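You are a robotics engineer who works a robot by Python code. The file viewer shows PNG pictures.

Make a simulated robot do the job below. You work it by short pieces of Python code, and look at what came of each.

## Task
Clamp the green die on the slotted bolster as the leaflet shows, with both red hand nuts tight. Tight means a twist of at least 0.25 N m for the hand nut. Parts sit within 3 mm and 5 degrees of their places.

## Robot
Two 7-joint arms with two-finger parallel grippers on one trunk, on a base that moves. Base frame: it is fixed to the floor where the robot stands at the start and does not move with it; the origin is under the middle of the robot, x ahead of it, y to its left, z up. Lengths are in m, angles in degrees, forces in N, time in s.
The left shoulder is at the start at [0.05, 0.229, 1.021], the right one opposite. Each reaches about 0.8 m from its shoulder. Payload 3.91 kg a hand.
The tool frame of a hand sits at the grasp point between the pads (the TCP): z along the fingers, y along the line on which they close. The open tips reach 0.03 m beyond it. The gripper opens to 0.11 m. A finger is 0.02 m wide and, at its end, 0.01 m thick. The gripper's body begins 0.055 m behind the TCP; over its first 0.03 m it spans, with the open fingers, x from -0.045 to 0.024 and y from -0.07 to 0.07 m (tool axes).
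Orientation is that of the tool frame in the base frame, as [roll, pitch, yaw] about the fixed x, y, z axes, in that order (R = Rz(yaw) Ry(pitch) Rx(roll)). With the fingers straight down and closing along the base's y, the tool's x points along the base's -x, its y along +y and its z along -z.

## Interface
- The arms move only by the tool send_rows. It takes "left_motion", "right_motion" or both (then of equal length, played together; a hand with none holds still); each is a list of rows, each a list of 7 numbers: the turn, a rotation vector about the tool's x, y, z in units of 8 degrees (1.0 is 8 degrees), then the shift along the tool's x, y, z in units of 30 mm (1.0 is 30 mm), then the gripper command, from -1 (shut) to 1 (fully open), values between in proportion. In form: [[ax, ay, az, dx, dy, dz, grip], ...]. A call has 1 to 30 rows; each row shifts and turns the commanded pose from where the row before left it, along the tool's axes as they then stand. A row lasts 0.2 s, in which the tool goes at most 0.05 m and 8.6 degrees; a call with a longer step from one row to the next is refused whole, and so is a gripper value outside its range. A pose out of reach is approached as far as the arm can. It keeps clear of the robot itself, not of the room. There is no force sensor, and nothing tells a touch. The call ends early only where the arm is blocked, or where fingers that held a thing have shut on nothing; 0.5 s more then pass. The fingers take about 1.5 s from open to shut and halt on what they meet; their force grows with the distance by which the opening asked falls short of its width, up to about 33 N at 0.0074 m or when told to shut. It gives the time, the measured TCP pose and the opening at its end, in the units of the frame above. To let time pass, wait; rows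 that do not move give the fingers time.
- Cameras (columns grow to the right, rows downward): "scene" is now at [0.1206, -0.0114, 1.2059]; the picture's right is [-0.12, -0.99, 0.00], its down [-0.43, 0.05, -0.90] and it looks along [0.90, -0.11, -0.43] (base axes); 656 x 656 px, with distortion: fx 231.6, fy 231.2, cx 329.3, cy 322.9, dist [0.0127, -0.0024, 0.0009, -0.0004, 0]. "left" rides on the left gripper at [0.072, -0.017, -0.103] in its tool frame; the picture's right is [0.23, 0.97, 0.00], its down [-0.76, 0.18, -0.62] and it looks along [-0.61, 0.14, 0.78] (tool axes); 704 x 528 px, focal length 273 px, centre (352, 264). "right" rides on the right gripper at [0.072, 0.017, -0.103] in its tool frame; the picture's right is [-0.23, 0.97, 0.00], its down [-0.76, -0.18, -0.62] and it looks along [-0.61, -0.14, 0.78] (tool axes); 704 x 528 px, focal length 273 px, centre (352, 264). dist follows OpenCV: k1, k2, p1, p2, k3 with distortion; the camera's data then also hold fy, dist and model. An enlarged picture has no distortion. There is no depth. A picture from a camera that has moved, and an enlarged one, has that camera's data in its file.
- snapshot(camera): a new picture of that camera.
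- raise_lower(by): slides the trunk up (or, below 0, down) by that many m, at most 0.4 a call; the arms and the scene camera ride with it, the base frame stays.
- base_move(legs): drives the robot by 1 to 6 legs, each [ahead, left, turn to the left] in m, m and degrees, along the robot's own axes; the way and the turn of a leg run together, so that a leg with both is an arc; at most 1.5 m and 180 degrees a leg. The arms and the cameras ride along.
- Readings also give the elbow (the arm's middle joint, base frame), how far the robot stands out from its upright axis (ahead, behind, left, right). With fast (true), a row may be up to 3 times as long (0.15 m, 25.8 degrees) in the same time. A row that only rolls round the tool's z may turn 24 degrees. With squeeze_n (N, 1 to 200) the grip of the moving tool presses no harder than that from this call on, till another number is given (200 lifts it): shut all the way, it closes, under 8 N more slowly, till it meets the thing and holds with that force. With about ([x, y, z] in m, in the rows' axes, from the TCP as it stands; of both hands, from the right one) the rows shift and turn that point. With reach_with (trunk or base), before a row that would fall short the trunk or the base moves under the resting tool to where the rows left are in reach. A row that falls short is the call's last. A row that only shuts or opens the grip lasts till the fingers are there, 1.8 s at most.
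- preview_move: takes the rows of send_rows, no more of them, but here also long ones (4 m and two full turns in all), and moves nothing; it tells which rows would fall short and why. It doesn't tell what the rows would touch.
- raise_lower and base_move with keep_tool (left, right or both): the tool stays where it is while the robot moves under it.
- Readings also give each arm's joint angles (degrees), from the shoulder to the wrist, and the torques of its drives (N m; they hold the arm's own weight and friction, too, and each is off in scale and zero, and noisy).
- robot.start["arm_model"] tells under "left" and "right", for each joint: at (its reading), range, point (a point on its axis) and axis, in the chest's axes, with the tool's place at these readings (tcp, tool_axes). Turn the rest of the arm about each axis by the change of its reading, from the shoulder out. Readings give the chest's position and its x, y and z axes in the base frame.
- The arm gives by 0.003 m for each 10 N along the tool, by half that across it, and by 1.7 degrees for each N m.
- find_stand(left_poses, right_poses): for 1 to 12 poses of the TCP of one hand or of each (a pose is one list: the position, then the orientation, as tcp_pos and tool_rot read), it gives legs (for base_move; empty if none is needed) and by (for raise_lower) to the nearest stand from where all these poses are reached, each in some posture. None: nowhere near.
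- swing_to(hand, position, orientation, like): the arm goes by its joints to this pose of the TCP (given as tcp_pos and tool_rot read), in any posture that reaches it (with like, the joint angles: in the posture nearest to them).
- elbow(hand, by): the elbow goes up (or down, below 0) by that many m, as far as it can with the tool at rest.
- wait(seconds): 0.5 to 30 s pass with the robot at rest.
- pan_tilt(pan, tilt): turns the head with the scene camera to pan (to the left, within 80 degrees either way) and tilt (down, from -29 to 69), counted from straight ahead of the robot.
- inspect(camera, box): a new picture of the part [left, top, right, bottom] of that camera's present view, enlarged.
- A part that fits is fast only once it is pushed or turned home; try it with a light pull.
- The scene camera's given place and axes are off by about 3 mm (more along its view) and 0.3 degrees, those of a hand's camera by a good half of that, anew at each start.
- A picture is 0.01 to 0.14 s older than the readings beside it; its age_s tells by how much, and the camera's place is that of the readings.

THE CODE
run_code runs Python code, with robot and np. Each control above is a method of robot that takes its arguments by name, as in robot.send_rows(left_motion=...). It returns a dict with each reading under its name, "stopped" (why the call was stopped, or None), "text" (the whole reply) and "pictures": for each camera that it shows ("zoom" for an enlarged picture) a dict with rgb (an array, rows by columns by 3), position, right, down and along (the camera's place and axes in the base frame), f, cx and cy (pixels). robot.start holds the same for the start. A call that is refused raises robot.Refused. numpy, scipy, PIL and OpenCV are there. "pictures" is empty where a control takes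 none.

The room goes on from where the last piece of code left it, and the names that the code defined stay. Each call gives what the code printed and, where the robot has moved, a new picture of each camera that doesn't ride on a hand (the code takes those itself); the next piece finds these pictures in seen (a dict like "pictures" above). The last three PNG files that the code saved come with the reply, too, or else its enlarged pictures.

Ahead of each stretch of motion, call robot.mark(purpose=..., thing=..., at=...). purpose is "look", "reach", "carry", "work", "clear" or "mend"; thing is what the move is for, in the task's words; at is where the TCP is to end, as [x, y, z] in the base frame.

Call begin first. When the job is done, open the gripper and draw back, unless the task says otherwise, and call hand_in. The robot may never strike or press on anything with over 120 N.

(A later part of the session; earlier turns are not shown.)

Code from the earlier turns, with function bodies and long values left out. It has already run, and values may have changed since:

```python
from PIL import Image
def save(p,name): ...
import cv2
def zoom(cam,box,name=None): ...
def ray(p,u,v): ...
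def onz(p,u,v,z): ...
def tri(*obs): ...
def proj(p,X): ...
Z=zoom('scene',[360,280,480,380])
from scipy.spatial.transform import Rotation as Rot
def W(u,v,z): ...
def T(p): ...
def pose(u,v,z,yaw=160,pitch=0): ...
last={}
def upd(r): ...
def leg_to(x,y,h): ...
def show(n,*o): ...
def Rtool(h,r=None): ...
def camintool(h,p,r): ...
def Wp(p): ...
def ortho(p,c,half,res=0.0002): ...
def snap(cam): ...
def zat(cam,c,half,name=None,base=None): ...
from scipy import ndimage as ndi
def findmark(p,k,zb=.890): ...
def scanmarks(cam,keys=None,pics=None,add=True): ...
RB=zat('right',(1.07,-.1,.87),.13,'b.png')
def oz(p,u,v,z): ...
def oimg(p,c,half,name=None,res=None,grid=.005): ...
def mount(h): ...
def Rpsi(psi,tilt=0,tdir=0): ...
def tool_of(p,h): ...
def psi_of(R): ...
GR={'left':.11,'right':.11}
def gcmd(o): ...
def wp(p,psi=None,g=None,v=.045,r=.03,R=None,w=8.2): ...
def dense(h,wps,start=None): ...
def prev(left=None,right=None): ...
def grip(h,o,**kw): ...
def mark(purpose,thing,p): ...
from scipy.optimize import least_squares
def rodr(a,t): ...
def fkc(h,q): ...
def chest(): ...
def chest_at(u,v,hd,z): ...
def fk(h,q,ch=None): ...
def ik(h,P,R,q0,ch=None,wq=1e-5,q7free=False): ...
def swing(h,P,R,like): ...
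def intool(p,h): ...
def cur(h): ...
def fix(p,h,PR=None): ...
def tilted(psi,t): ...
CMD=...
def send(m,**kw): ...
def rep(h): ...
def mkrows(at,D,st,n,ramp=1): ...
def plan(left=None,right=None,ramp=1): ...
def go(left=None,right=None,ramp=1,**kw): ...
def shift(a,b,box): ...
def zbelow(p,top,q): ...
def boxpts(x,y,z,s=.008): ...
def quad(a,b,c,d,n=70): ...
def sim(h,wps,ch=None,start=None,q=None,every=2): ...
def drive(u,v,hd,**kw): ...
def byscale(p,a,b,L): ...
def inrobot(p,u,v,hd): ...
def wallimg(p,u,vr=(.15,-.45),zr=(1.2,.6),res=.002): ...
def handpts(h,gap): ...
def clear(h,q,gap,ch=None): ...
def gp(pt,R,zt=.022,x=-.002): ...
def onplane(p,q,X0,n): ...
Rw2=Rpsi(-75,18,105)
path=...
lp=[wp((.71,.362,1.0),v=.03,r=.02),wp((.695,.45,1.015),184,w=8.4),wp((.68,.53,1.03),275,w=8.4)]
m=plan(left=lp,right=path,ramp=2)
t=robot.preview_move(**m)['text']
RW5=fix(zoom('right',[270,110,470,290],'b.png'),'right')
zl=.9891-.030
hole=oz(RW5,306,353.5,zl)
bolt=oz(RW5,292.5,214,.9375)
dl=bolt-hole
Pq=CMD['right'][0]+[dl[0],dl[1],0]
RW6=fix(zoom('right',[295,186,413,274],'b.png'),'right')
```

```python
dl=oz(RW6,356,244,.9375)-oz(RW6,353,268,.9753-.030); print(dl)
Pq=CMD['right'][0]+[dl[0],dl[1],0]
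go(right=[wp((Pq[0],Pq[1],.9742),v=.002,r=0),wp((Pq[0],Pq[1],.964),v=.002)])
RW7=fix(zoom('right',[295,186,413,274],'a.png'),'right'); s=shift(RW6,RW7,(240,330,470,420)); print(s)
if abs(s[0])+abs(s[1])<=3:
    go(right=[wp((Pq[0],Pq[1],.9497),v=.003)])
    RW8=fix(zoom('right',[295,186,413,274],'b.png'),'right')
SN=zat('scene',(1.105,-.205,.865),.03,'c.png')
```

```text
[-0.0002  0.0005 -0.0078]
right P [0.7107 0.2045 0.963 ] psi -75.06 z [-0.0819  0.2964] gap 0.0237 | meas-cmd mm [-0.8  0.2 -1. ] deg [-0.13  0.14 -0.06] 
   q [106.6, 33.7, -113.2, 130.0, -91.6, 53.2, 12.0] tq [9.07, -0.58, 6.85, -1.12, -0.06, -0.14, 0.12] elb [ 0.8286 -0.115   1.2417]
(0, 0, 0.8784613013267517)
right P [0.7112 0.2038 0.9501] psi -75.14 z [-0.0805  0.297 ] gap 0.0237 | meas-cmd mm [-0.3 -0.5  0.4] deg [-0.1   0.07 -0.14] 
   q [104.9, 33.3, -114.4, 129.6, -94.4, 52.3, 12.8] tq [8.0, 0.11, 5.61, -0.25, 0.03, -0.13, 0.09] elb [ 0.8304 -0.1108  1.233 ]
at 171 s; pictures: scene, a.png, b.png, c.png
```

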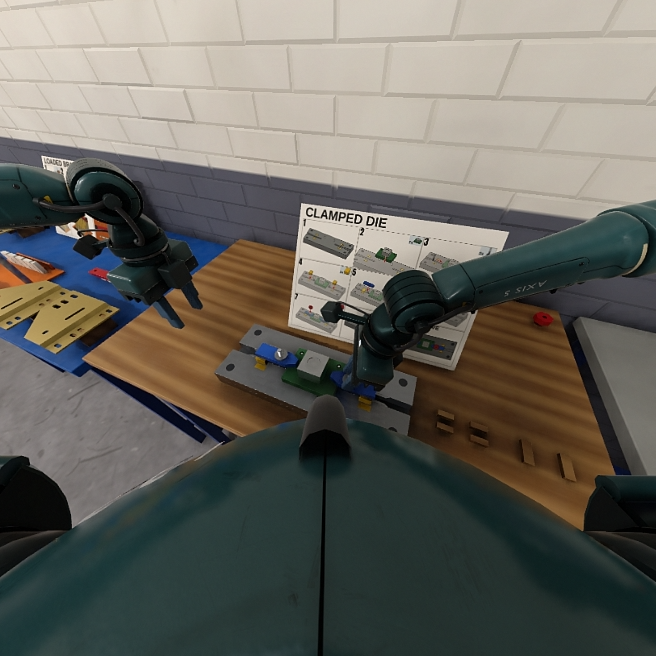

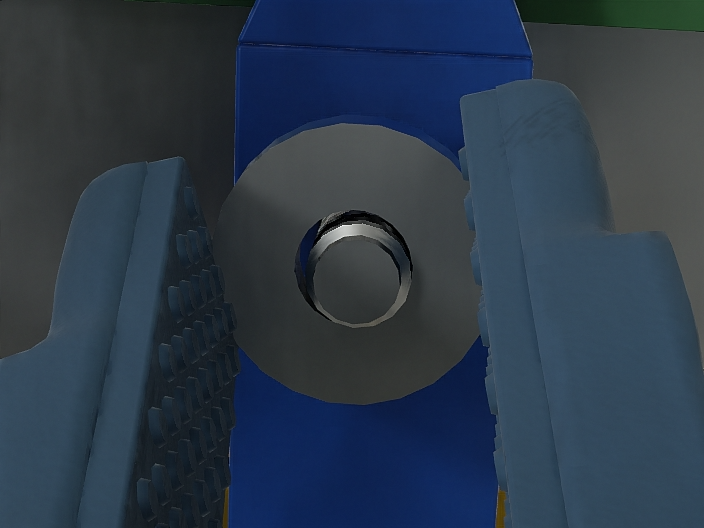

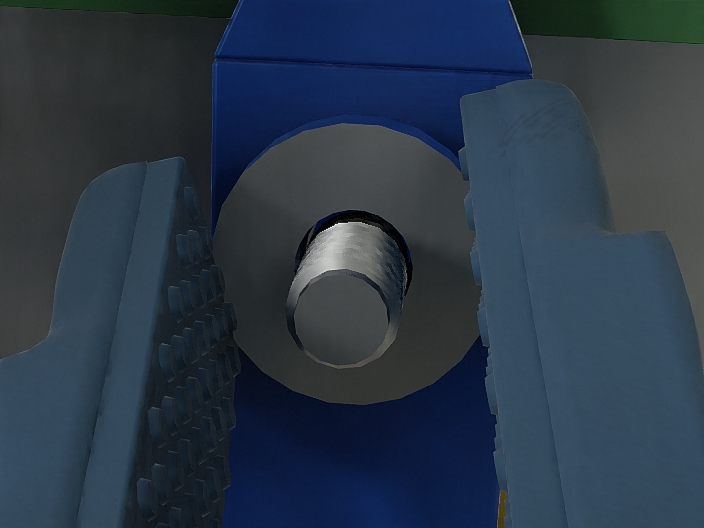

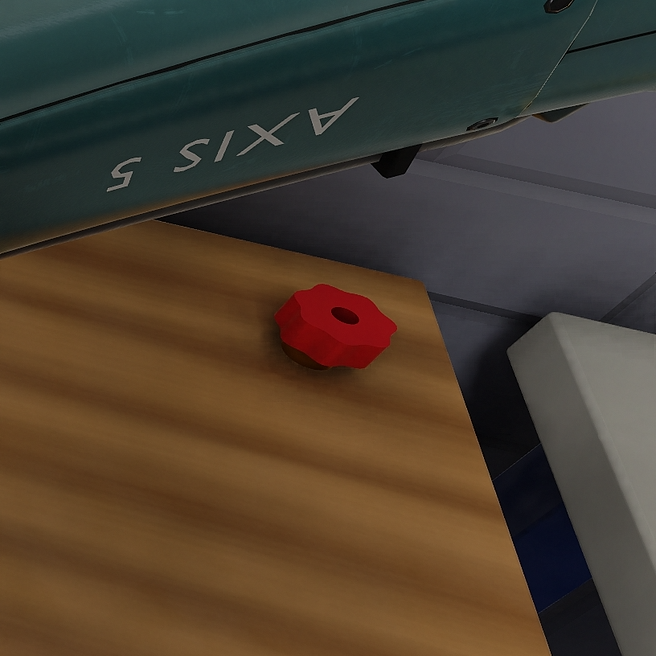

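```python
mark('clear','right washer',(.72,.19,1.0))
grip('right',.045)
oimg(RB,(1.106,-.204,.876),.03,'a.png'); oimg(SN,(1.106,-.204,.876),.03,'b.png')
show('nut',(SN,345,315.5),(RB,174.5,359))
t=oz(Z,440,172,.876); 
Image.fromarray(Z['rgb']).crop((385,140,465,210)).resize((800,700),Image.BICUBIC).save('c.png')
```

```text
right gap 0.0451
nut [ 1.1098 -0.2059  0.8722] [1. 1.]
at 172 s; pictures: scene, a.png, b.png, c.png
```

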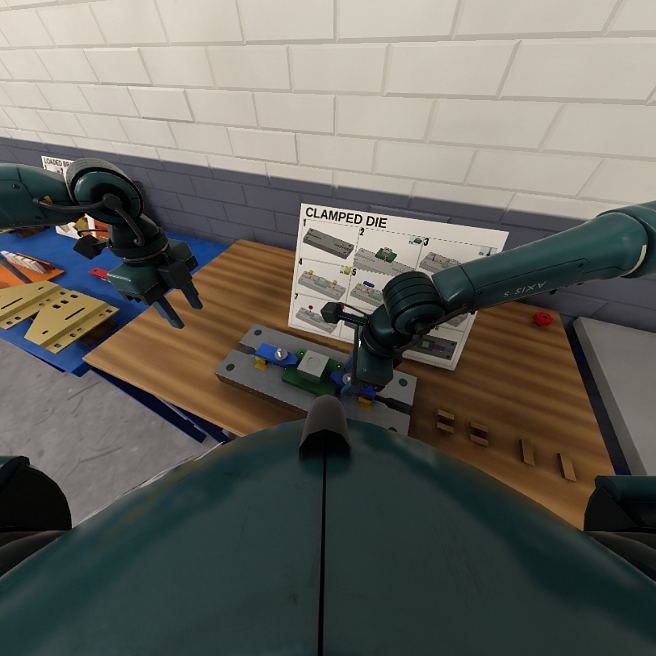

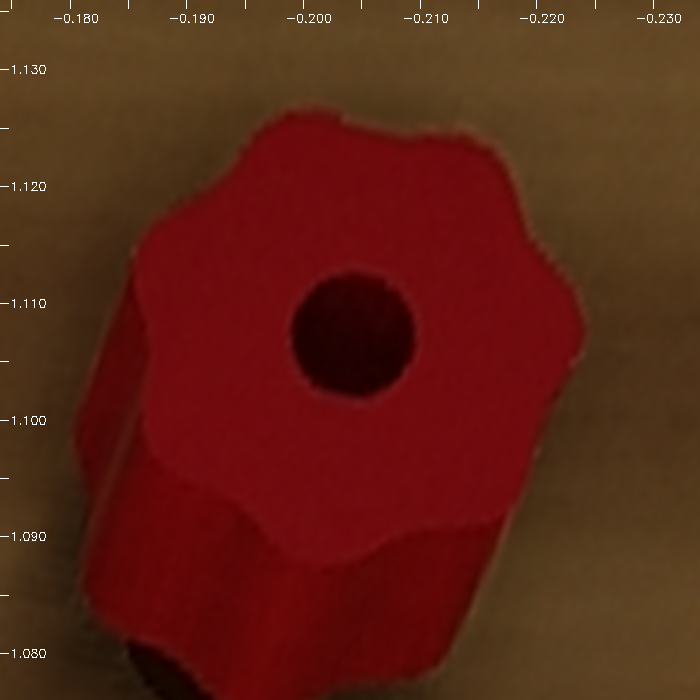

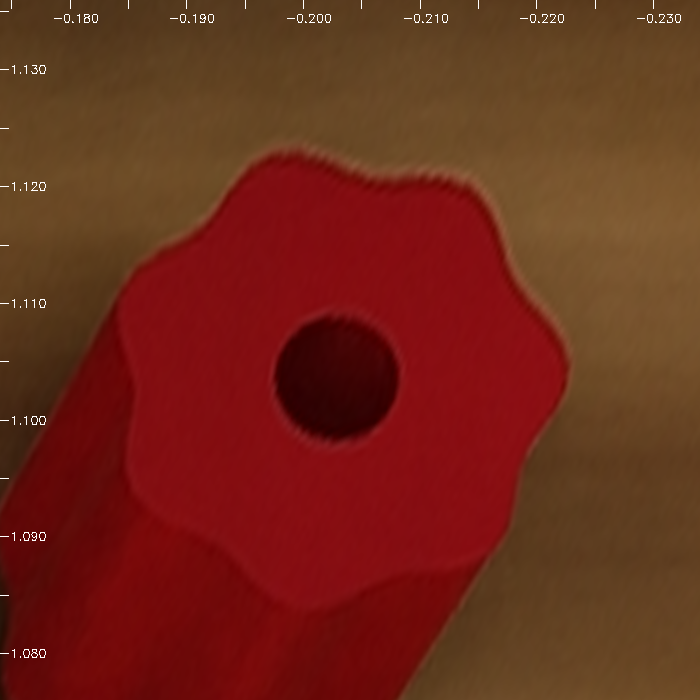

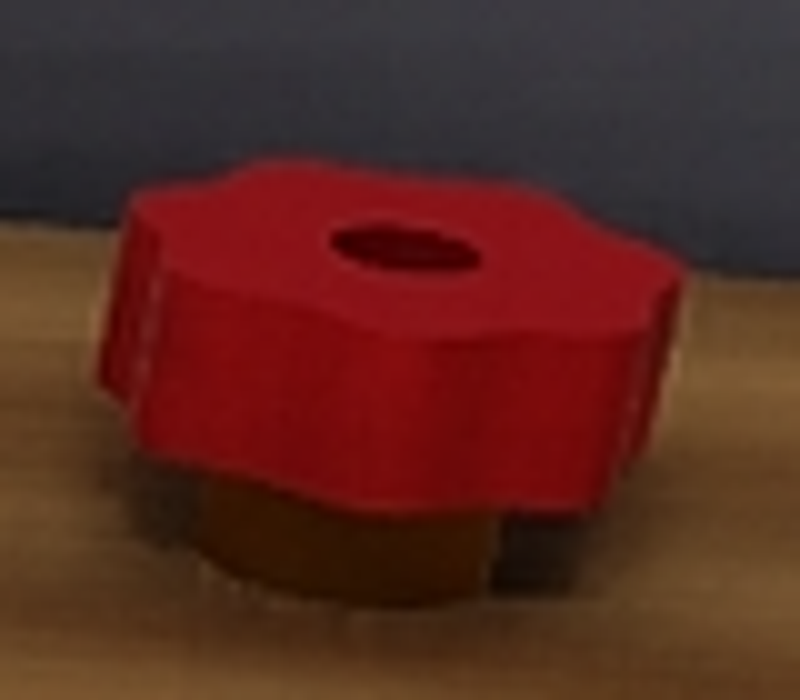

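```python
Rn=Rpsi(-37.6); Pn=gp((1.105,-.2075,.8705),Rn); print(Pn)
mark('reach','right red hand nut',Pn)
path=[wp((.713,.198,1.0),v=.03,r=.02),wp((.85,-.08,1.0),R=Rpsi(-50),r=.08),wp(Pn+[-.004,0,.055],R=Rn,g=.058,r=.015),wp(Pn+[0,0,.032],v=.02)]
sim('right',path+[wp(Pn)],every=2); t=robot.preview_move(**plan(right=path+[wp(Pn)]))['text']; print(t)
assert 'every row' in t
go(right=path)
RN1=fix(zoom('right',[260,120,460,270],'a.png'),'right')
```

```text
[ 1.1034 -0.2063  0.8925]
0 [0.7115 0.2043 0.9497] [ 105.   33. -114.  130.  -95.   52.   13.] e0.0000 {'leaf': 'body 0.124', 'post': 'upper 0.264', 'table': 'body 0.143', 'wall': 'upper 0.292', 'tip': 0.9173}
2 [0.7189 0.1861 0.9993] [ 111.   39. -110.  131.  -84.   57.    5.] e0.0000 {'leaf': 'body 0.143', 'post': 'upper 0.240', 'table': 'body 0.193', 'wall': 'upper 0.305', 'tip': 0.9669}
4 [0.7579 0.1069 1.    ] [ 113.   55. -112.  133.  -80.   67.  -17.] e0.0000 {'leaf': 'fing 0.113', 'post': 'upper 0.160', 'table': 'body 0.198', 'wall': 'upper 0.334', 'tip': 0.9676}
6 [0.7972 0.0272 1.    ] [ 114.   69. -113.  131.  -81.   78.  -39.] e0.0000 {'leaf': 'fing 0.084', 'post': 'upper 0.102', 'table': 'body 0.201', 'wall': 'body 0.310', 'tip': 0.9682}
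8 [ 0.8397 -0.049   0.9986] [ 115.   80. -114.  126.  -85.   87.  -60.] e0.0000 {'leaf': 'fing 0.063', 'post': 'upper 0.085', 'table': 'body 0.202', 'wall': 'body 0.274', 'tip': 0.968}
10 [ 0.9016 -0.1051  0.989 ] [ 114.   82. -115.  112.  -87.   88.  -81.] e0.0000 {'leaf': 'body 0.055', 'post': 'upper 0.084', 'table': 'body 0.194', 'wall': 'body 0.216', 'tip': 0.959}
12 [ 0.9788 -0.1452  0.9729] [ 110.   75. -117.   91.  -85.   83. -100.] e0.0000 {'leaf': 'cam 0.068', 'post': 'upper 0.087', 'table': 'body 0.178', 'wall': 'body 0.141', 'tip': 0.9429}
14 [ 1.0567 -0.1847  0.9565] [ 104.   63. -119.   63.  -77.   79. -121.] e0.0000 {'leaf': 'cam 0.093', 'post': 'upper 0.115', 'table': 'body 0.161', 'wall': 'body 0.065', 'tip': 0.9265}
16 [ 1.1023 -0.2063  0.9296] [  95.   52. -121.   37.  -66.   77. -139.] e0.0000 {'leaf': 'cam 0.126', 'post': 'upper 0.164', 'table': 'body 0.135', 'wall': 'body 0.021', 'tip': 0.8996}
17 [ 1.1034 -0.2063  0.8925] [  90.   49. -122.   32.  -62.   73. -141.] e0.0000 {'leaf': 'cam 0.133', 'post': 'upper 0.175', 'table': 'body 0.098', 'wall': 'body 0.020', 'tip': 0.8625}
every row is in reach
right P [ 1.1028 -0.2056  0.9251] psi -37.61 z [-0.0042  0.0008] gap 0.0563 | meas-cmd mm [-0.7  0.7  0.6] deg [ 0.05  0.24 -0.01] 
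   q [92.4, 51.4, -116.0, 35.6, -69.1, 77.7, -138.9] tq [11.84, 0.36, 4.42, -2.84, -0.03, 0.13, 0.09] elb [ 0.8077 -0.2044  1.1726]
at 176 s; pictures: scene, a.png
```

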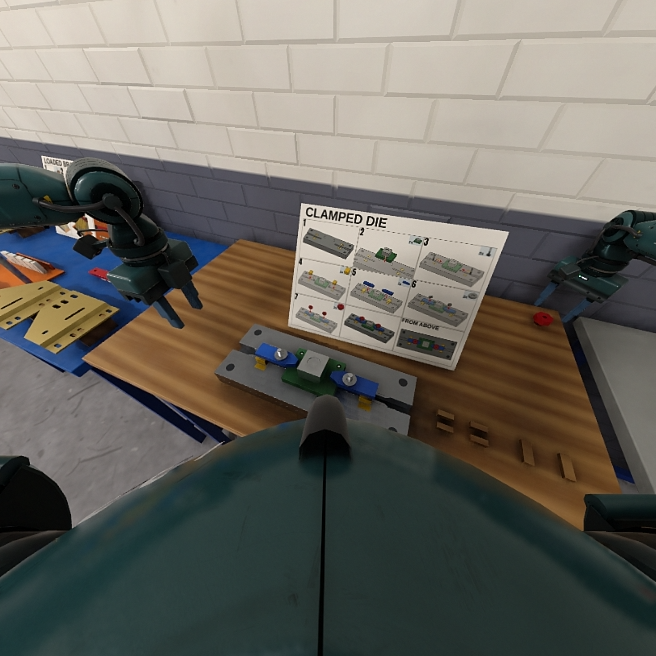

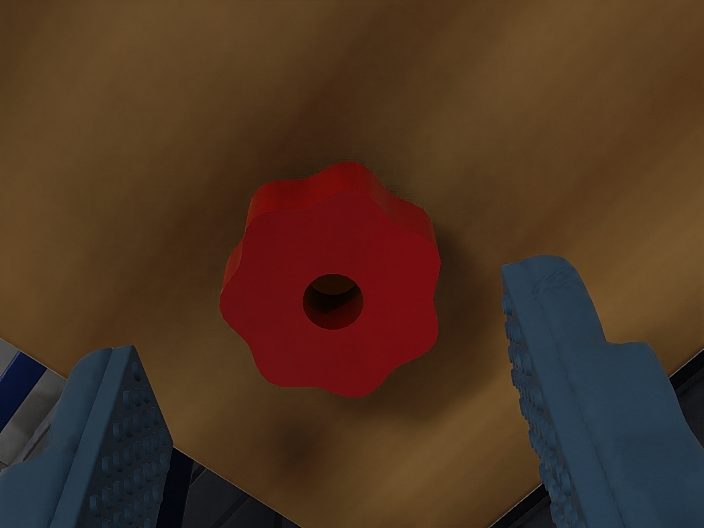

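```python
NS=[.0187,.0013,.014]
def nutfit(p,x0,free=(0,1,2,3),name=None,shape=False):
    im=cv2.GaussianBlur(p['rgb'],(0,0),.8).astype(float); r,g,b=im[...,0],im[...,1],im[...,2]
    m=(r>2.4*g)&(r>2.0*b)&(r>22); m=ndi.binary_opening(m,iterations=2); lab,n=ndi.label(m); l=1+np.argmax(ndi.sum(m,lab,range(1,n+1))); m=ndi.binary_fill_holes(lab==l)
    c=max(cv2.findContours(m.astype('uint8'),cv2.RETR_EXTERNAL,cv2.CHAIN_APPROX_NONE)[0],key=len)[:,0,:]
    ok=(c[:,0]>1)&(c[:,1]>1)&(c[:,0]<m.shape[1]-2)&(c[:,1]<m.shape[0]-2)
    if 'PR' in p:
        P,R=p['PR']; occ=np.zeros(m.shape,'uint8'); gap=p.get('gap',last[p.get('h','right')+'_finger_gap'])
        for k in(1,-1):
            pts=P+boxpts((-.0125,.0095),(k*gap/2,k*(gap/2+.016)),(-.055,.03),.002)@R.T; pts=pts[pts[:,2]>x0[2]-.012]
            cv2.fillConvexPoly(occ,cv2.convexHull(proj(p,Wp(pts)).astype(np.int32)),1)
        ok&=~ndi.binary_dilation(occ>0,iterations=6)[c[:,1],c[:,0]]
    c=c[ok][::2].astype(float); o=T(p['position']); d=T(p['along']+((c[:,:1]-p['cx'])*p['right']+(c[:,1:]-p['cy'])*p['down'])/p['f'])
    x=np.array(list(x0)+[0,0][:6-len(x0)]+NS,float); fr=list(free)+([6,7,8] if shape else []); sc=np.array([1e-3,1e-3,1e-3,3,.03,.03,1e-3,1e-3,1e-3])
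    def res(y):
        z=x.copy(); z[fr]+=y*sc[fr]; Rn=Rot.from_rotvec([z[4],z[5],0]).as_matrix(); oo=(o-z[:3])@Rn; dd=d@Rn
        zz=np.linspace(0,-z[8],15); t=(zz[None]-oo[2])/dd[:,2:3]; X=oo[0]+t*dd[:,0:1]; Y=oo[1]+t*dd[:,1:2]
        return (np.hypot(X,Y)-z[6]-z[7]*np.cos(7*(np.arctan2(Y,X)-np.radians(z[3])))).min(1)*1e3
    best=None
    for a in(0,17,-17):
        y0=np.zeros(len(fr))
        if 3 in fr: y0[fr.index(3)]=a/3
        s=least_squares(res,y0,loss='soft_l1',f_scale=.1,diff_step=None)
        if best is None or s.cost<best.cost: best=s
    x[fr]+=best.x*sc[fr]
    if name:
        out=p['rgb'].copy(); th_=np.linspace(0,2*np.pi,140); rr=x[6]+x[7]*np.cos(7*(th_-np.radians(x[3]))); Rn=Rot.from_rotvec([x[4],x[5],0]).as_matrix()
        for dz_,r_ in((0,rr),(-x[8],rr),(0,.0053)):
            cv2.polylines(out,[np.round(proj(p,Wp(x[:3]+np.c_[r_*np.cos(th_),r_*np.sin(th_),0*th_+dz_]@Rn.T))).astype(np.int32)],True,(255,255,0),1)
        Image.fromarray(out).save(name)
    print('nut',x[:3],'lobe %.1f'%(x[3]%(360/7)),'tilt',np.round(np.degrees(x[4:6]),1),x[6:] if shape else '','n',len(c),'med %.2f'%np.median(abs(best.fun))); return x
x=nutfit(RN1,(1.105,-.2075,.872,13.9),free=(0,1,3),shape=True,name='a.png')
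print(oz(RN1,333,301.5,.872), zbelow(RN1,oz(RN1,333,329.5,.872),(333,295)))
```

```text
nut [ 1.1065 -0.2074  0.872 ] lobe 41.9 tilt [0. 0.] [ 0.019  -0.0012  0.0146] n 333 med 0.07
[ 1.1064 -0.2073  0.872 ] [ 1.11   -0.2115  0.858 ]
at 176 s; pictures: a.png
```

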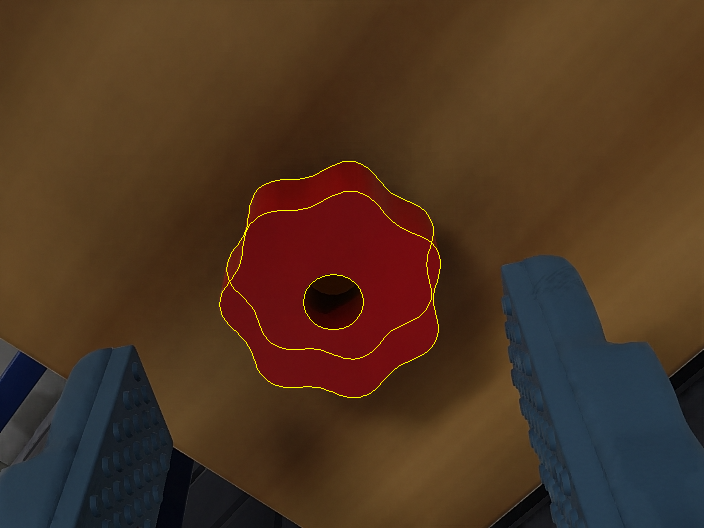

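```python
NS=[.019,.0012,.0146]
Rn=Rpsi(-35.2); Pn=gp((1.1068,-.2078,.8665),Rn,x=-.0025)
go(right=[wp(Pn,R=Rn,g=.053,v=.012)])
RN2=fix(zoom('right',[260,150,460,300]),'right'); x=nutfit(RN2,(1.1065,-.2074,.872,16.2)); P,R=RN2['PR']; print(R.T@(x[:3]-P))
grip('right',0); rep('right')
RN3=fix(zoom('right',[260,150,460,300]),'right'); x=nutfit(RN3,(1.1065,-.2074,.872,16.2),name='a.png'); P,R=RN3['PR']; print(R.T@(x[:3]-P))
mark('carry','right red hand nut',(.71,.2075,.985))
path=[wp(Pn+[-.01,0,.06],v=.02,r=.03),wp((.86,-.09,1.01),-35,r=.08,v=.04),wp((.75,.10,1.015),25,r=.05,v=.035),wp((.7103,.2075,1.012),88,v=.03)]
m=plan(right=path,ramp=2); print(len(m['right_motion'])); t=robot.preview_move(**m)['text']; print(t)
assert 'every row' in t
send(m); rep('right')
RN4=fix(zoom('right',[240,90,500,300],'b.png'),'right'); R9=fix(snap('right'),'right'); S6=zat('scene',(.712,.21,.95),.05,'c.png')
```

```text
right P [ 1.1043 -0.2061  0.8885] psi -35.42 z [-0.0034  0.0008] gap 0.0532 | meas-cmd mm [-0.5  0.2  0. ] deg [ 0.04  0.2  -0.22] 
   q [86.4, 48.9, -114.4, 30.5, -67.3, 74.7, -143.5] tq [12.21, 1.17, 3.9, -3.66, 0.05, 0.22, 0.06] elb [ 0.8121 -0.1897  1.1497]
nut [ 1.1064 -0.2078  0.8726] lobe 16.2 tilt [0. 0.]  n 396 med 0.07
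[-0.0027 -0.0001  0.0159]
right gap 0.0369
right P [ 1.1042 -0.2071  0.8887] psi -35.27 z [-0.0034 -0.0004] gap 0.0369 | meas-cmd mm [-0.5 -0.7  0.2] deg [-0.02  0.19 -0.07] 
   q [86.3, 48.8, -114.3, 30.2, -67.3, 74.8, -143.9] tq [12.27, 1.14, 3.96, -2.87, 0.13, 0.22, 0.07] elb [ 0.8143 -0.1909  1.1495]
nut [ 1.1061 -0.2089  0.8727] lobe 16.4 tilt [0. 0.]  n 270 med 0.06
[-0.0026 -0.0003  0.016 ]
27
every row is in reach
right P [0.7101 0.207  1.0114] psi 87.70 z [-0.0036 -0.0008] gap 0.0369 | meas-cmd mm [-0.2 -0.5 -0.6] deg [-0.05  0.21 -0.3 ] 
   q [109.0, 23.5, -102.5, 121.7, -77.1, 77.1, -150.9] tq [9.53, 0.24, 7.2, -2.32, 0.02, 0.13, 0.1] elb [ 0.8279 -0.0623  1.2642]
at 184 s; pictures: scene, a.png, b.png, c.png
```

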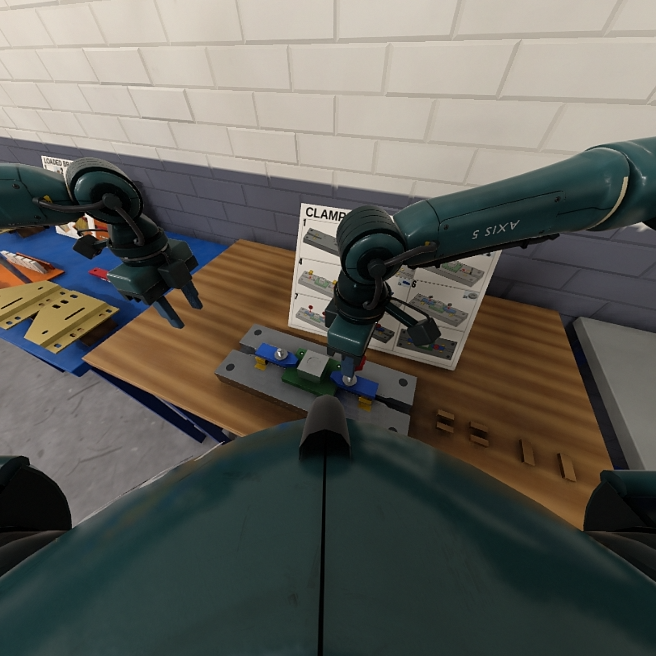

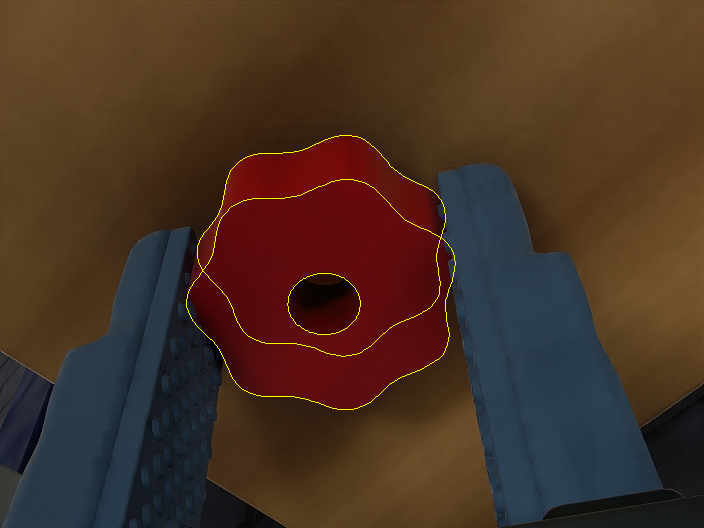

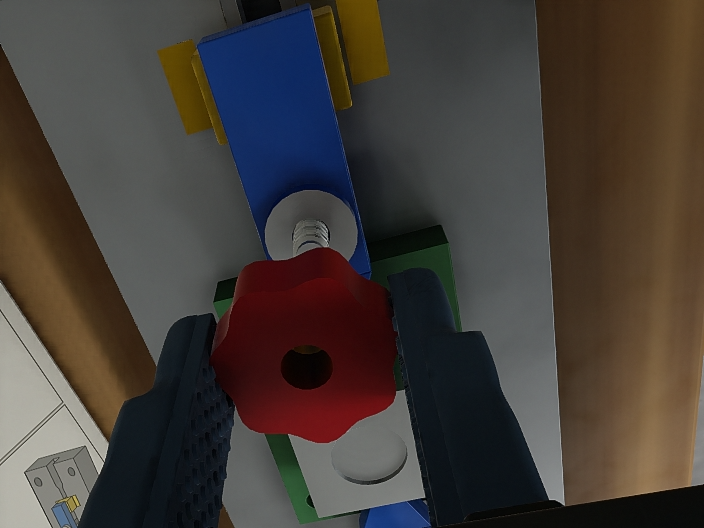

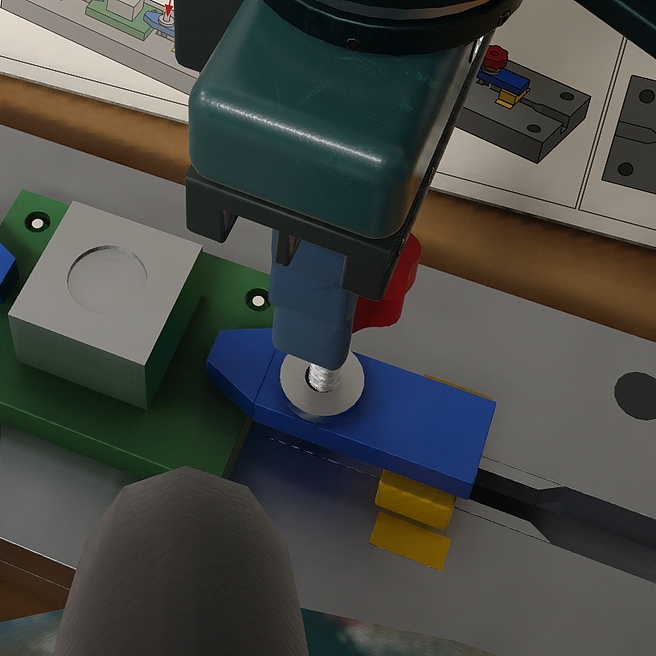

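```python
RZ=fix(zoom('right',[296,135,414,223],'a.png'),'right')
print(byscale(RN4,(265.5,234),(357,234),.02715))
P,R=RN4['PR']; x=nutfit(RN4,(.71,.21,.995,88)); print(R.T@(x[:3]-P)); b=oz(RN4,311.3,235.5,.9202); print(b)
nb=oz(RN4,306.5,368,P[2]-.016)+R[:,2]*.024; d=b-nb; print(d)
```

```text
(array([0.7227, 0.2091, 0.9178]), array([0.6966, 0.2163, 0.9178]))
nut [0.7107 0.2109 0.9931] lobe 36.4 tilt [0. 0.]  n 195 med 0.11
[-0.004  -0.0005  0.0183]
[0.7095 0.2122 0.9202]
[-0.0009  0.0027 -0.0512]
at 184 s; pictures: a.png
```

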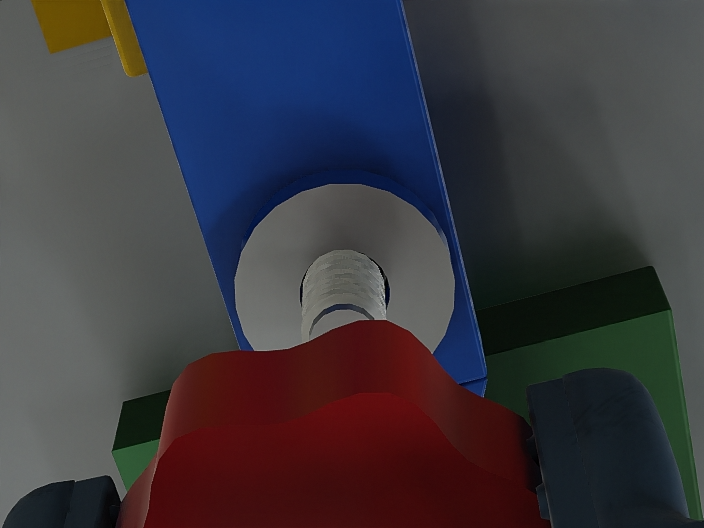

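```python
wz=byscale(RZ,(234.5,290),(455,285),.02715)[0][2]; print(wz)
b=oz(RZ,344,341,.938); print(b,oz(RZ,344.5,291,.920)); d=b-nb; print(d)
Pc=CMD['right'][0]+[d[0],d[1],0]
CMD['right']=(CMD['right'][0],Rot.from_rotvec(np.radians([-.05,.17,-.15])).as_matrix()@CMD['right'][1])
def wrench(h,t0):
    P,R,pts,ax=fk(h,last[h+'_joint angles']); J=np.c_[np.cross(ax,P-pts),ax]; w=1/np.array([.4,.7,.3,.4,.08,.08,.03])
    dt=np.array(last[h+'_joint torques'])-t0; return -np.linalg.lstsq(J*w[:,None],dt*w,rcond=None)[0]
go(right=[wp((Pc[0],Pc[1],.992),92,v=.008,r=.004),wp((Pc[0],Pc[1],.9805),v=.004)])
t0=np.array(last['right_joint torques'])
RN5=fix(zoom('right',[240,90,500,300],'a.png'),'right')
go(right=[wp((Pc[0],Pc[1],.974),v=.0015)]); print(wrench('right',t0))
RN6=fix(zoom('right',[240,90,500,300],'b.png'),'right')
```

```text
0.9207588152238033
[0.7094 0.2108 0.938 ] [0.7096 0.2122 0.92  ]
[-0.001   0.0013 -0.0334]
right P [0.7093 0.2086 0.9813] psi 92.09 z [ 0.0007 -0.0002] gap 0.0369 | meas-cmd mm [-0.  -0.2  0.8] deg [-0.01 -0.04  0.09] 
   q [105.5, 22.3, -105.2, 121.9, -82.5, 74.9, -153.4] tq [9.52, 0.69, 6.93, -1.09, -0.03, 0.1, 0.08] elb [ 0.8267 -0.0536  1.2459]
right P [0.7097 0.209  0.9732] psi 92.07 z [ 0.0011 -0.0013] gap 0.0369 | meas-cmd mm [ 0.4  0.2 -0.8] deg [-0.07 -0.06  0.07] 
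   q [104.7, 22.2, -105.9, 121.9, -83.6, 74.4, -153.1] tq [9.84, 0.11, 6.99, -1.42, 0.03, 0.16, 0.07] elb [ 0.8311 -0.0525  1.2434]
[-0.0614 -2.4151 -0.5191  0.5479 -0.031  -0.0089]
at 188 s; pictures: scene, a.png, b.png
```

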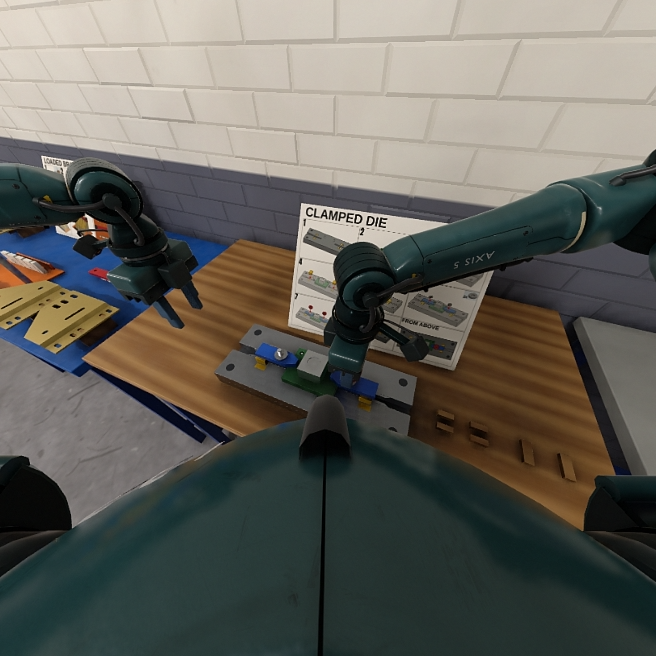

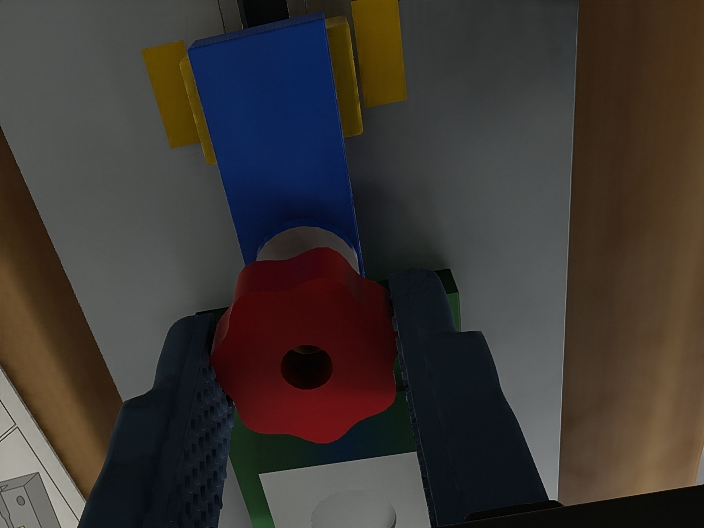

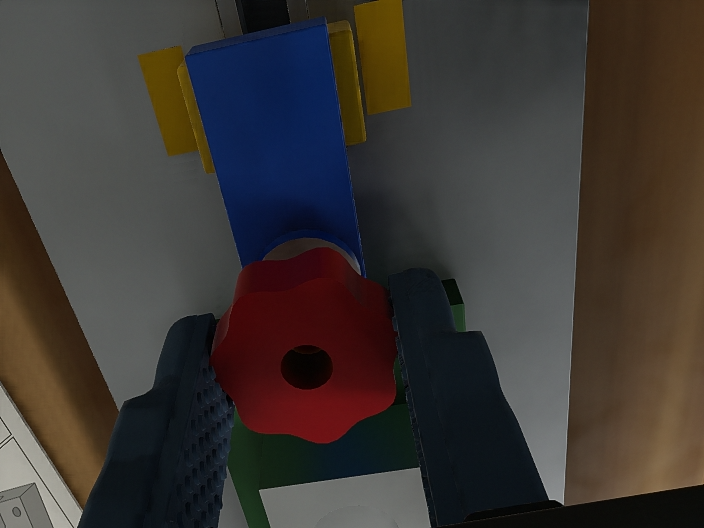

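```python
def fz(h,t0):
    P,R,pts,ax=fk(h,last[h+'_joint angles']); J=np.cross(ax,P-pts)[:4,2]; dt=(np.array(last[h+'_joint torques'])-t0)[:4]; return float(-(J@dt)/(J@J))
mark('work','right red hand nut',(Pc[0],Pc[1],.9605))
z=.974
while z>.961:
    z-=.002; go(right=[wp((Pc[0],Pc[1],z),v=.0025)]); f=fz('right',t0); print('Fz',round(f,1))
    if f>2: break
RN6=fix(zoom('right',[240,90,500,300],'b.png'),'right')
```

```text
right P [0.7097 0.2088 0.9716] psi 92.08 z [ 0.0013 -0.0009] gap 0.0369 | meas-cmd mm [ 0.4  0.  -0.4] deg [-0.05 -0.07  0.08] 
   q [104.5, 22.2, -106.1, 121.9, -83.9, 74.2, -153.1] tq [9.8, -0.15, 7.01, -1.29, 0.01, 0.13, 0.09] elb [ 0.8324 -0.0562  1.2401]
Fz -0.4
right P [0.7103 0.208  0.9699] psi 92.05 z [ 0.0009 -0.0002] gap 0.0369 | meas-cmd mm [ 1.  -0.7 -0.1] deg [-0.01 -0.05  0.05] 
   q [104.3, 22.1, -106.3, 121.9, -84.2, 74.1, -153.0] tq [9.76, -0.04, 7.07, -1.42, 0.04, 0.15, 0.06] elb [ 0.8329 -0.0557  1.2394]
Fz -0.5
right P [0.7095 0.2086 0.9675] psi 92.08 z [ 0.001  -0.0003] gap 0.0369 | meas-cmd mm [ 0.1 -0.2 -0.5] deg [-0.02 -0.06  0.08] 
   q [104.1, 22.1, -106.4, 121.9, -84.5, 73.9, -152.9] tq [9.79, 0.1, 7.05, -1.42, 0.06, 0.17, 0.08] elb [ 0.8333 -0.0527  1.2398]
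Fz -0.6
right P [0.7106 0.2089 0.9669] psi 92.07 z [ 0.0005 -0.001 ] gap 0.0369 | meas-cmd mm [1.3 0.1 0.9] deg [-0.06 -0.03  0.07] 
   q [104.0, 22.0, -106.5, 121.8, -84.6, 73.9, -152.9] tq [8.84, -0.28, 6.02, -1.8, 0.04, 0.16, 0.03] elb [ 0.831  -0.0535  1.2396]
Fz 3.0
at 190 s; pictures: scene, b.png
```

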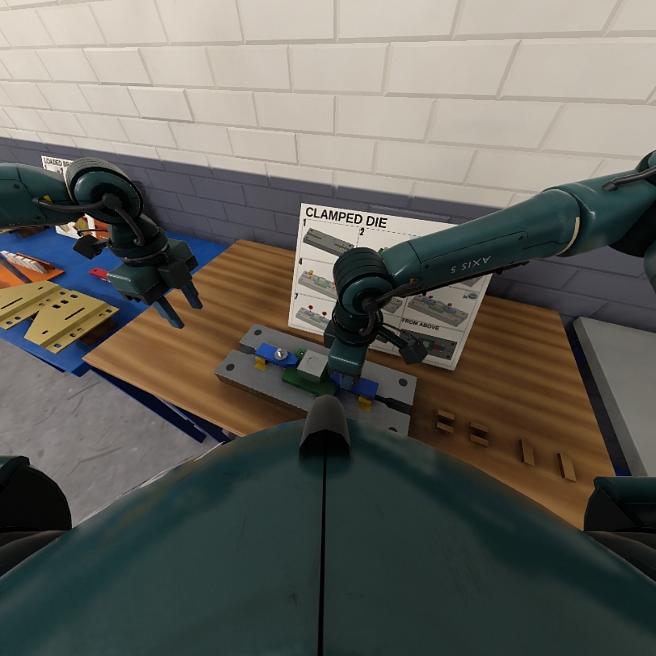

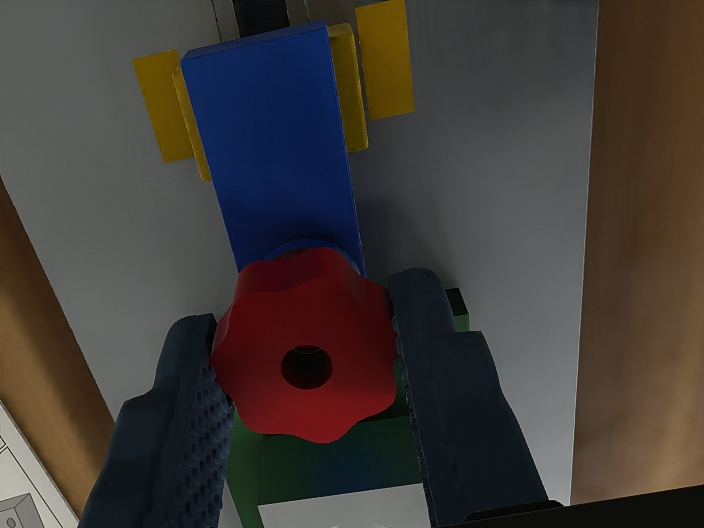

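```python
def roll(h,deg,step=23.5,g=None):
    n=int(np.ceil(abs(deg)/step)); o=GR[h] if g is None else g
    r=send({h+'_motion':[[0,0,deg/n/8,0,0,0,gcmd(o)]]*n}); return rep(h)
roll('right',160); print('Fz',fz('right',t0))
RN7=fix(zoom('right',[240,90,500,300],'a.png'),'right')
if abs(last['right_joint torques'][6]-.07)<.15:
    roll('right',158); print('Fz',fz('right',t0))
    RN8=fix(zoom('right',[240,90,500,300],'b.png'),'right')
S6=zat('scene',(.712,.21,.93),.05,'c.png')
```

```text
right P [0.7098 0.208  0.9657] psi -67.92 z [ 0.0027 -0.0027] gap 0.0362 | meas-cmd mm [ 0.5 -0.8 -0.3] deg [-0.15 -0.16  0.08] 
   q [110.6, 19.8, -113.0, 121.9, -81.0, 67.1, 6.3] tq [9.35, 0.72, 6.46, -1.55, 0.09, -0.22, 0.13] elb [ 0.8262 -0.0414  1.2719]
Fz 0.9614904967638429
right P [0.7098 0.2086 0.9659] psi 134.00 z [ 0.0008 -0.0092] gap 0.0362 | meas-cmd mm [ 0.5 -0.2 -0.1] deg [-0.53 -0.05  0.  ] 
   q [121.2, 14.2, -122.9, 121.6, -72.8, 55.8, 161.0] tq [9.7, 1.17, 6.9, -3.72, -0.21, -0.14, 0.06] elb [ 0.7989 -0.0235  1.3216]
Fz -2.1905460507089534
at 194 s; pictures: scene, a.png, b.png, c.png
```

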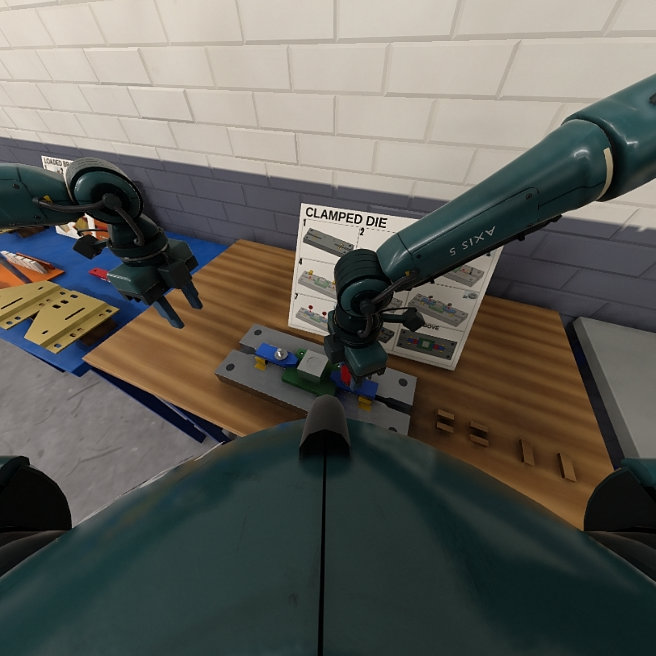

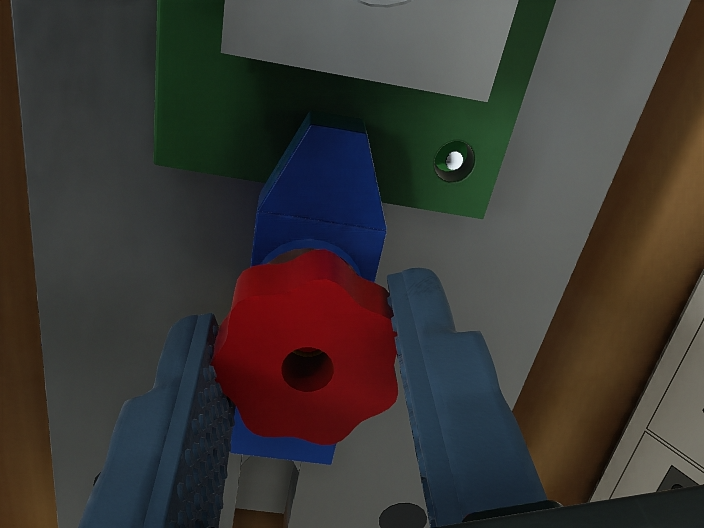

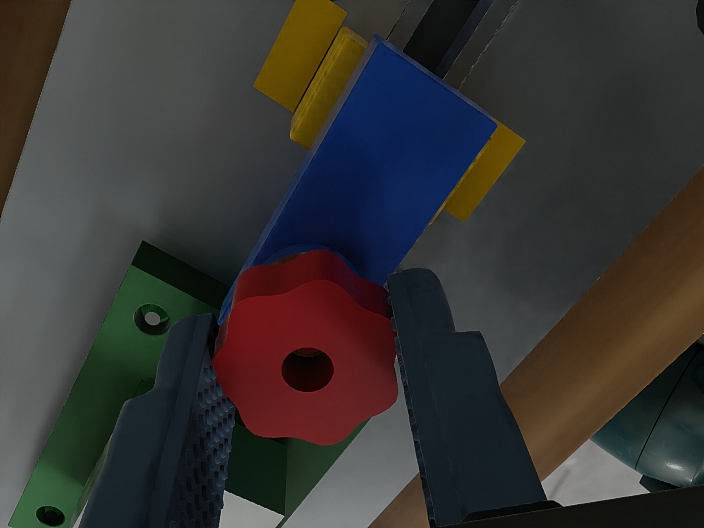

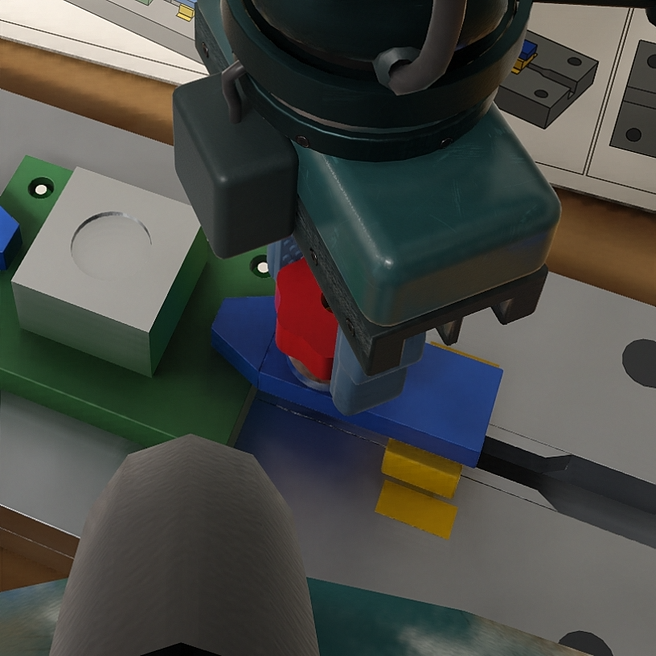

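```python
def nutnow(h,name=None,z=None):
    p=fix(zoom(h,[270,165,440,293]),h); p['h']=h; P,R=p['PR']
    x=nutfit(p,(P[0],P[1],z or P[2]-.017,psi_of(R)),name=name); t=R.T@(x[:3]-P); rel=(x[3]-psi_of(R)+360/28)%(360/14)-360/28
    print('   in tool',t,'lobe-psi %.1f'%rel,'top(cmd) %.4f'%(CMD[h][0][2]-t[2])); return t,rel,p
t,rel,p=nutnow('right')
grip('right',.05); rep('right')
t,rel,p=nutnow('right','a.png'); print(last['chest position'])
```

```text
nut [0.7073 0.2119 0.9482] lobe 34.0 tilt [0. 0.]  n 355 med 0.12
   in tool [-0.0042 -0.0006  0.0177] lobe-psi 2.9 top(cmd) 0.9483
right gap 0.0507
right P [0.7098 0.2083 0.9663] psi 133.98 z [0.0055 0.0019] gap 0.0507 | meas-cmd mm [ 0.5 -0.4  0.3] deg [ 0.11 -0.31 -0.02] 
   q [121.3, 14.4, -123.0, 122.1, -73.6, 55.2, 161.6] tq [9.74, 2.12, 5.76, -2.34, -0.03, 0.11, 0.1] elb [ 0.7989 -0.0261  1.321 ]
nut [0.7069 0.2117 0.9485] lobe 34.3 tilt [0. 0.]  n 487 med 0.16
   in tool [-0.0045 -0.0001  0.0178] lobe-psi 3.1 top(cmd) 0.9482
[0.4156, -0.0195, 1.1727]
at 195 s; pictures: scene, a.png
```

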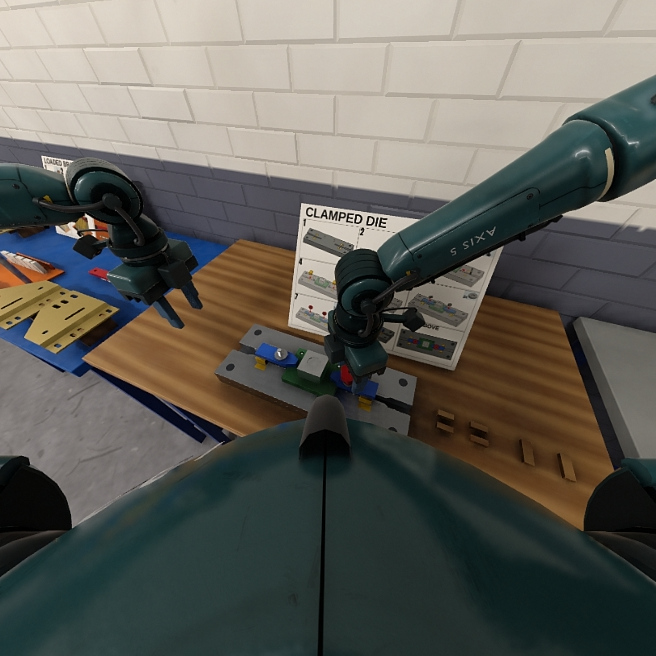

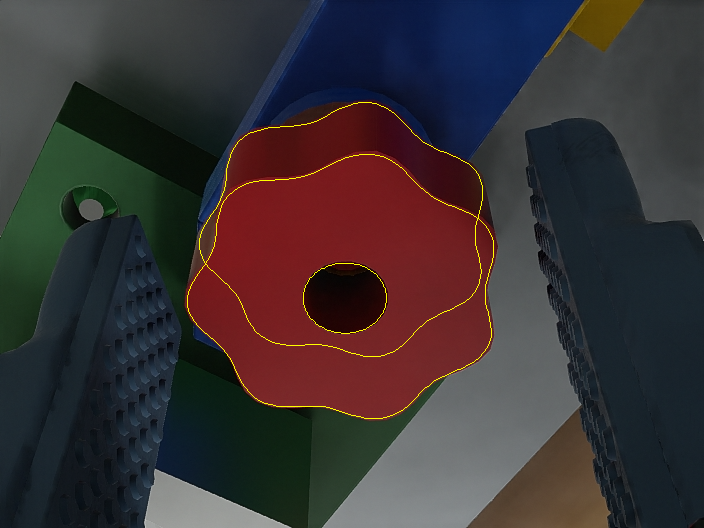

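```python
def crop(p,box,sz=(450,450),gam=.5):
    return np.array(Image.fromarray((255*(p['rgb']/255.)**gam).astype('uint8')).crop(box).resize(sz,Image.BICUBIC))
def holez(h):
    ps=[zoom(h,[294,192,412,280]) for i in range(4)]; p=dict(ps[0]); p['rgb']=np.mean([q['rgb'] for q in ps],0).astype('uint8'); return fix(p,h)
H1=holez('right')
Image.fromarray(np.vstack([np.hstack([crop(p,(272,333,342,403)) for p in(RN5,RN6)]),np.hstack([crop(RN8,(272,333,342,403)),crop(H1,(275,190,429,344))])])).save('a.png')
```

```text
at 195 s; pictures: a.png
```

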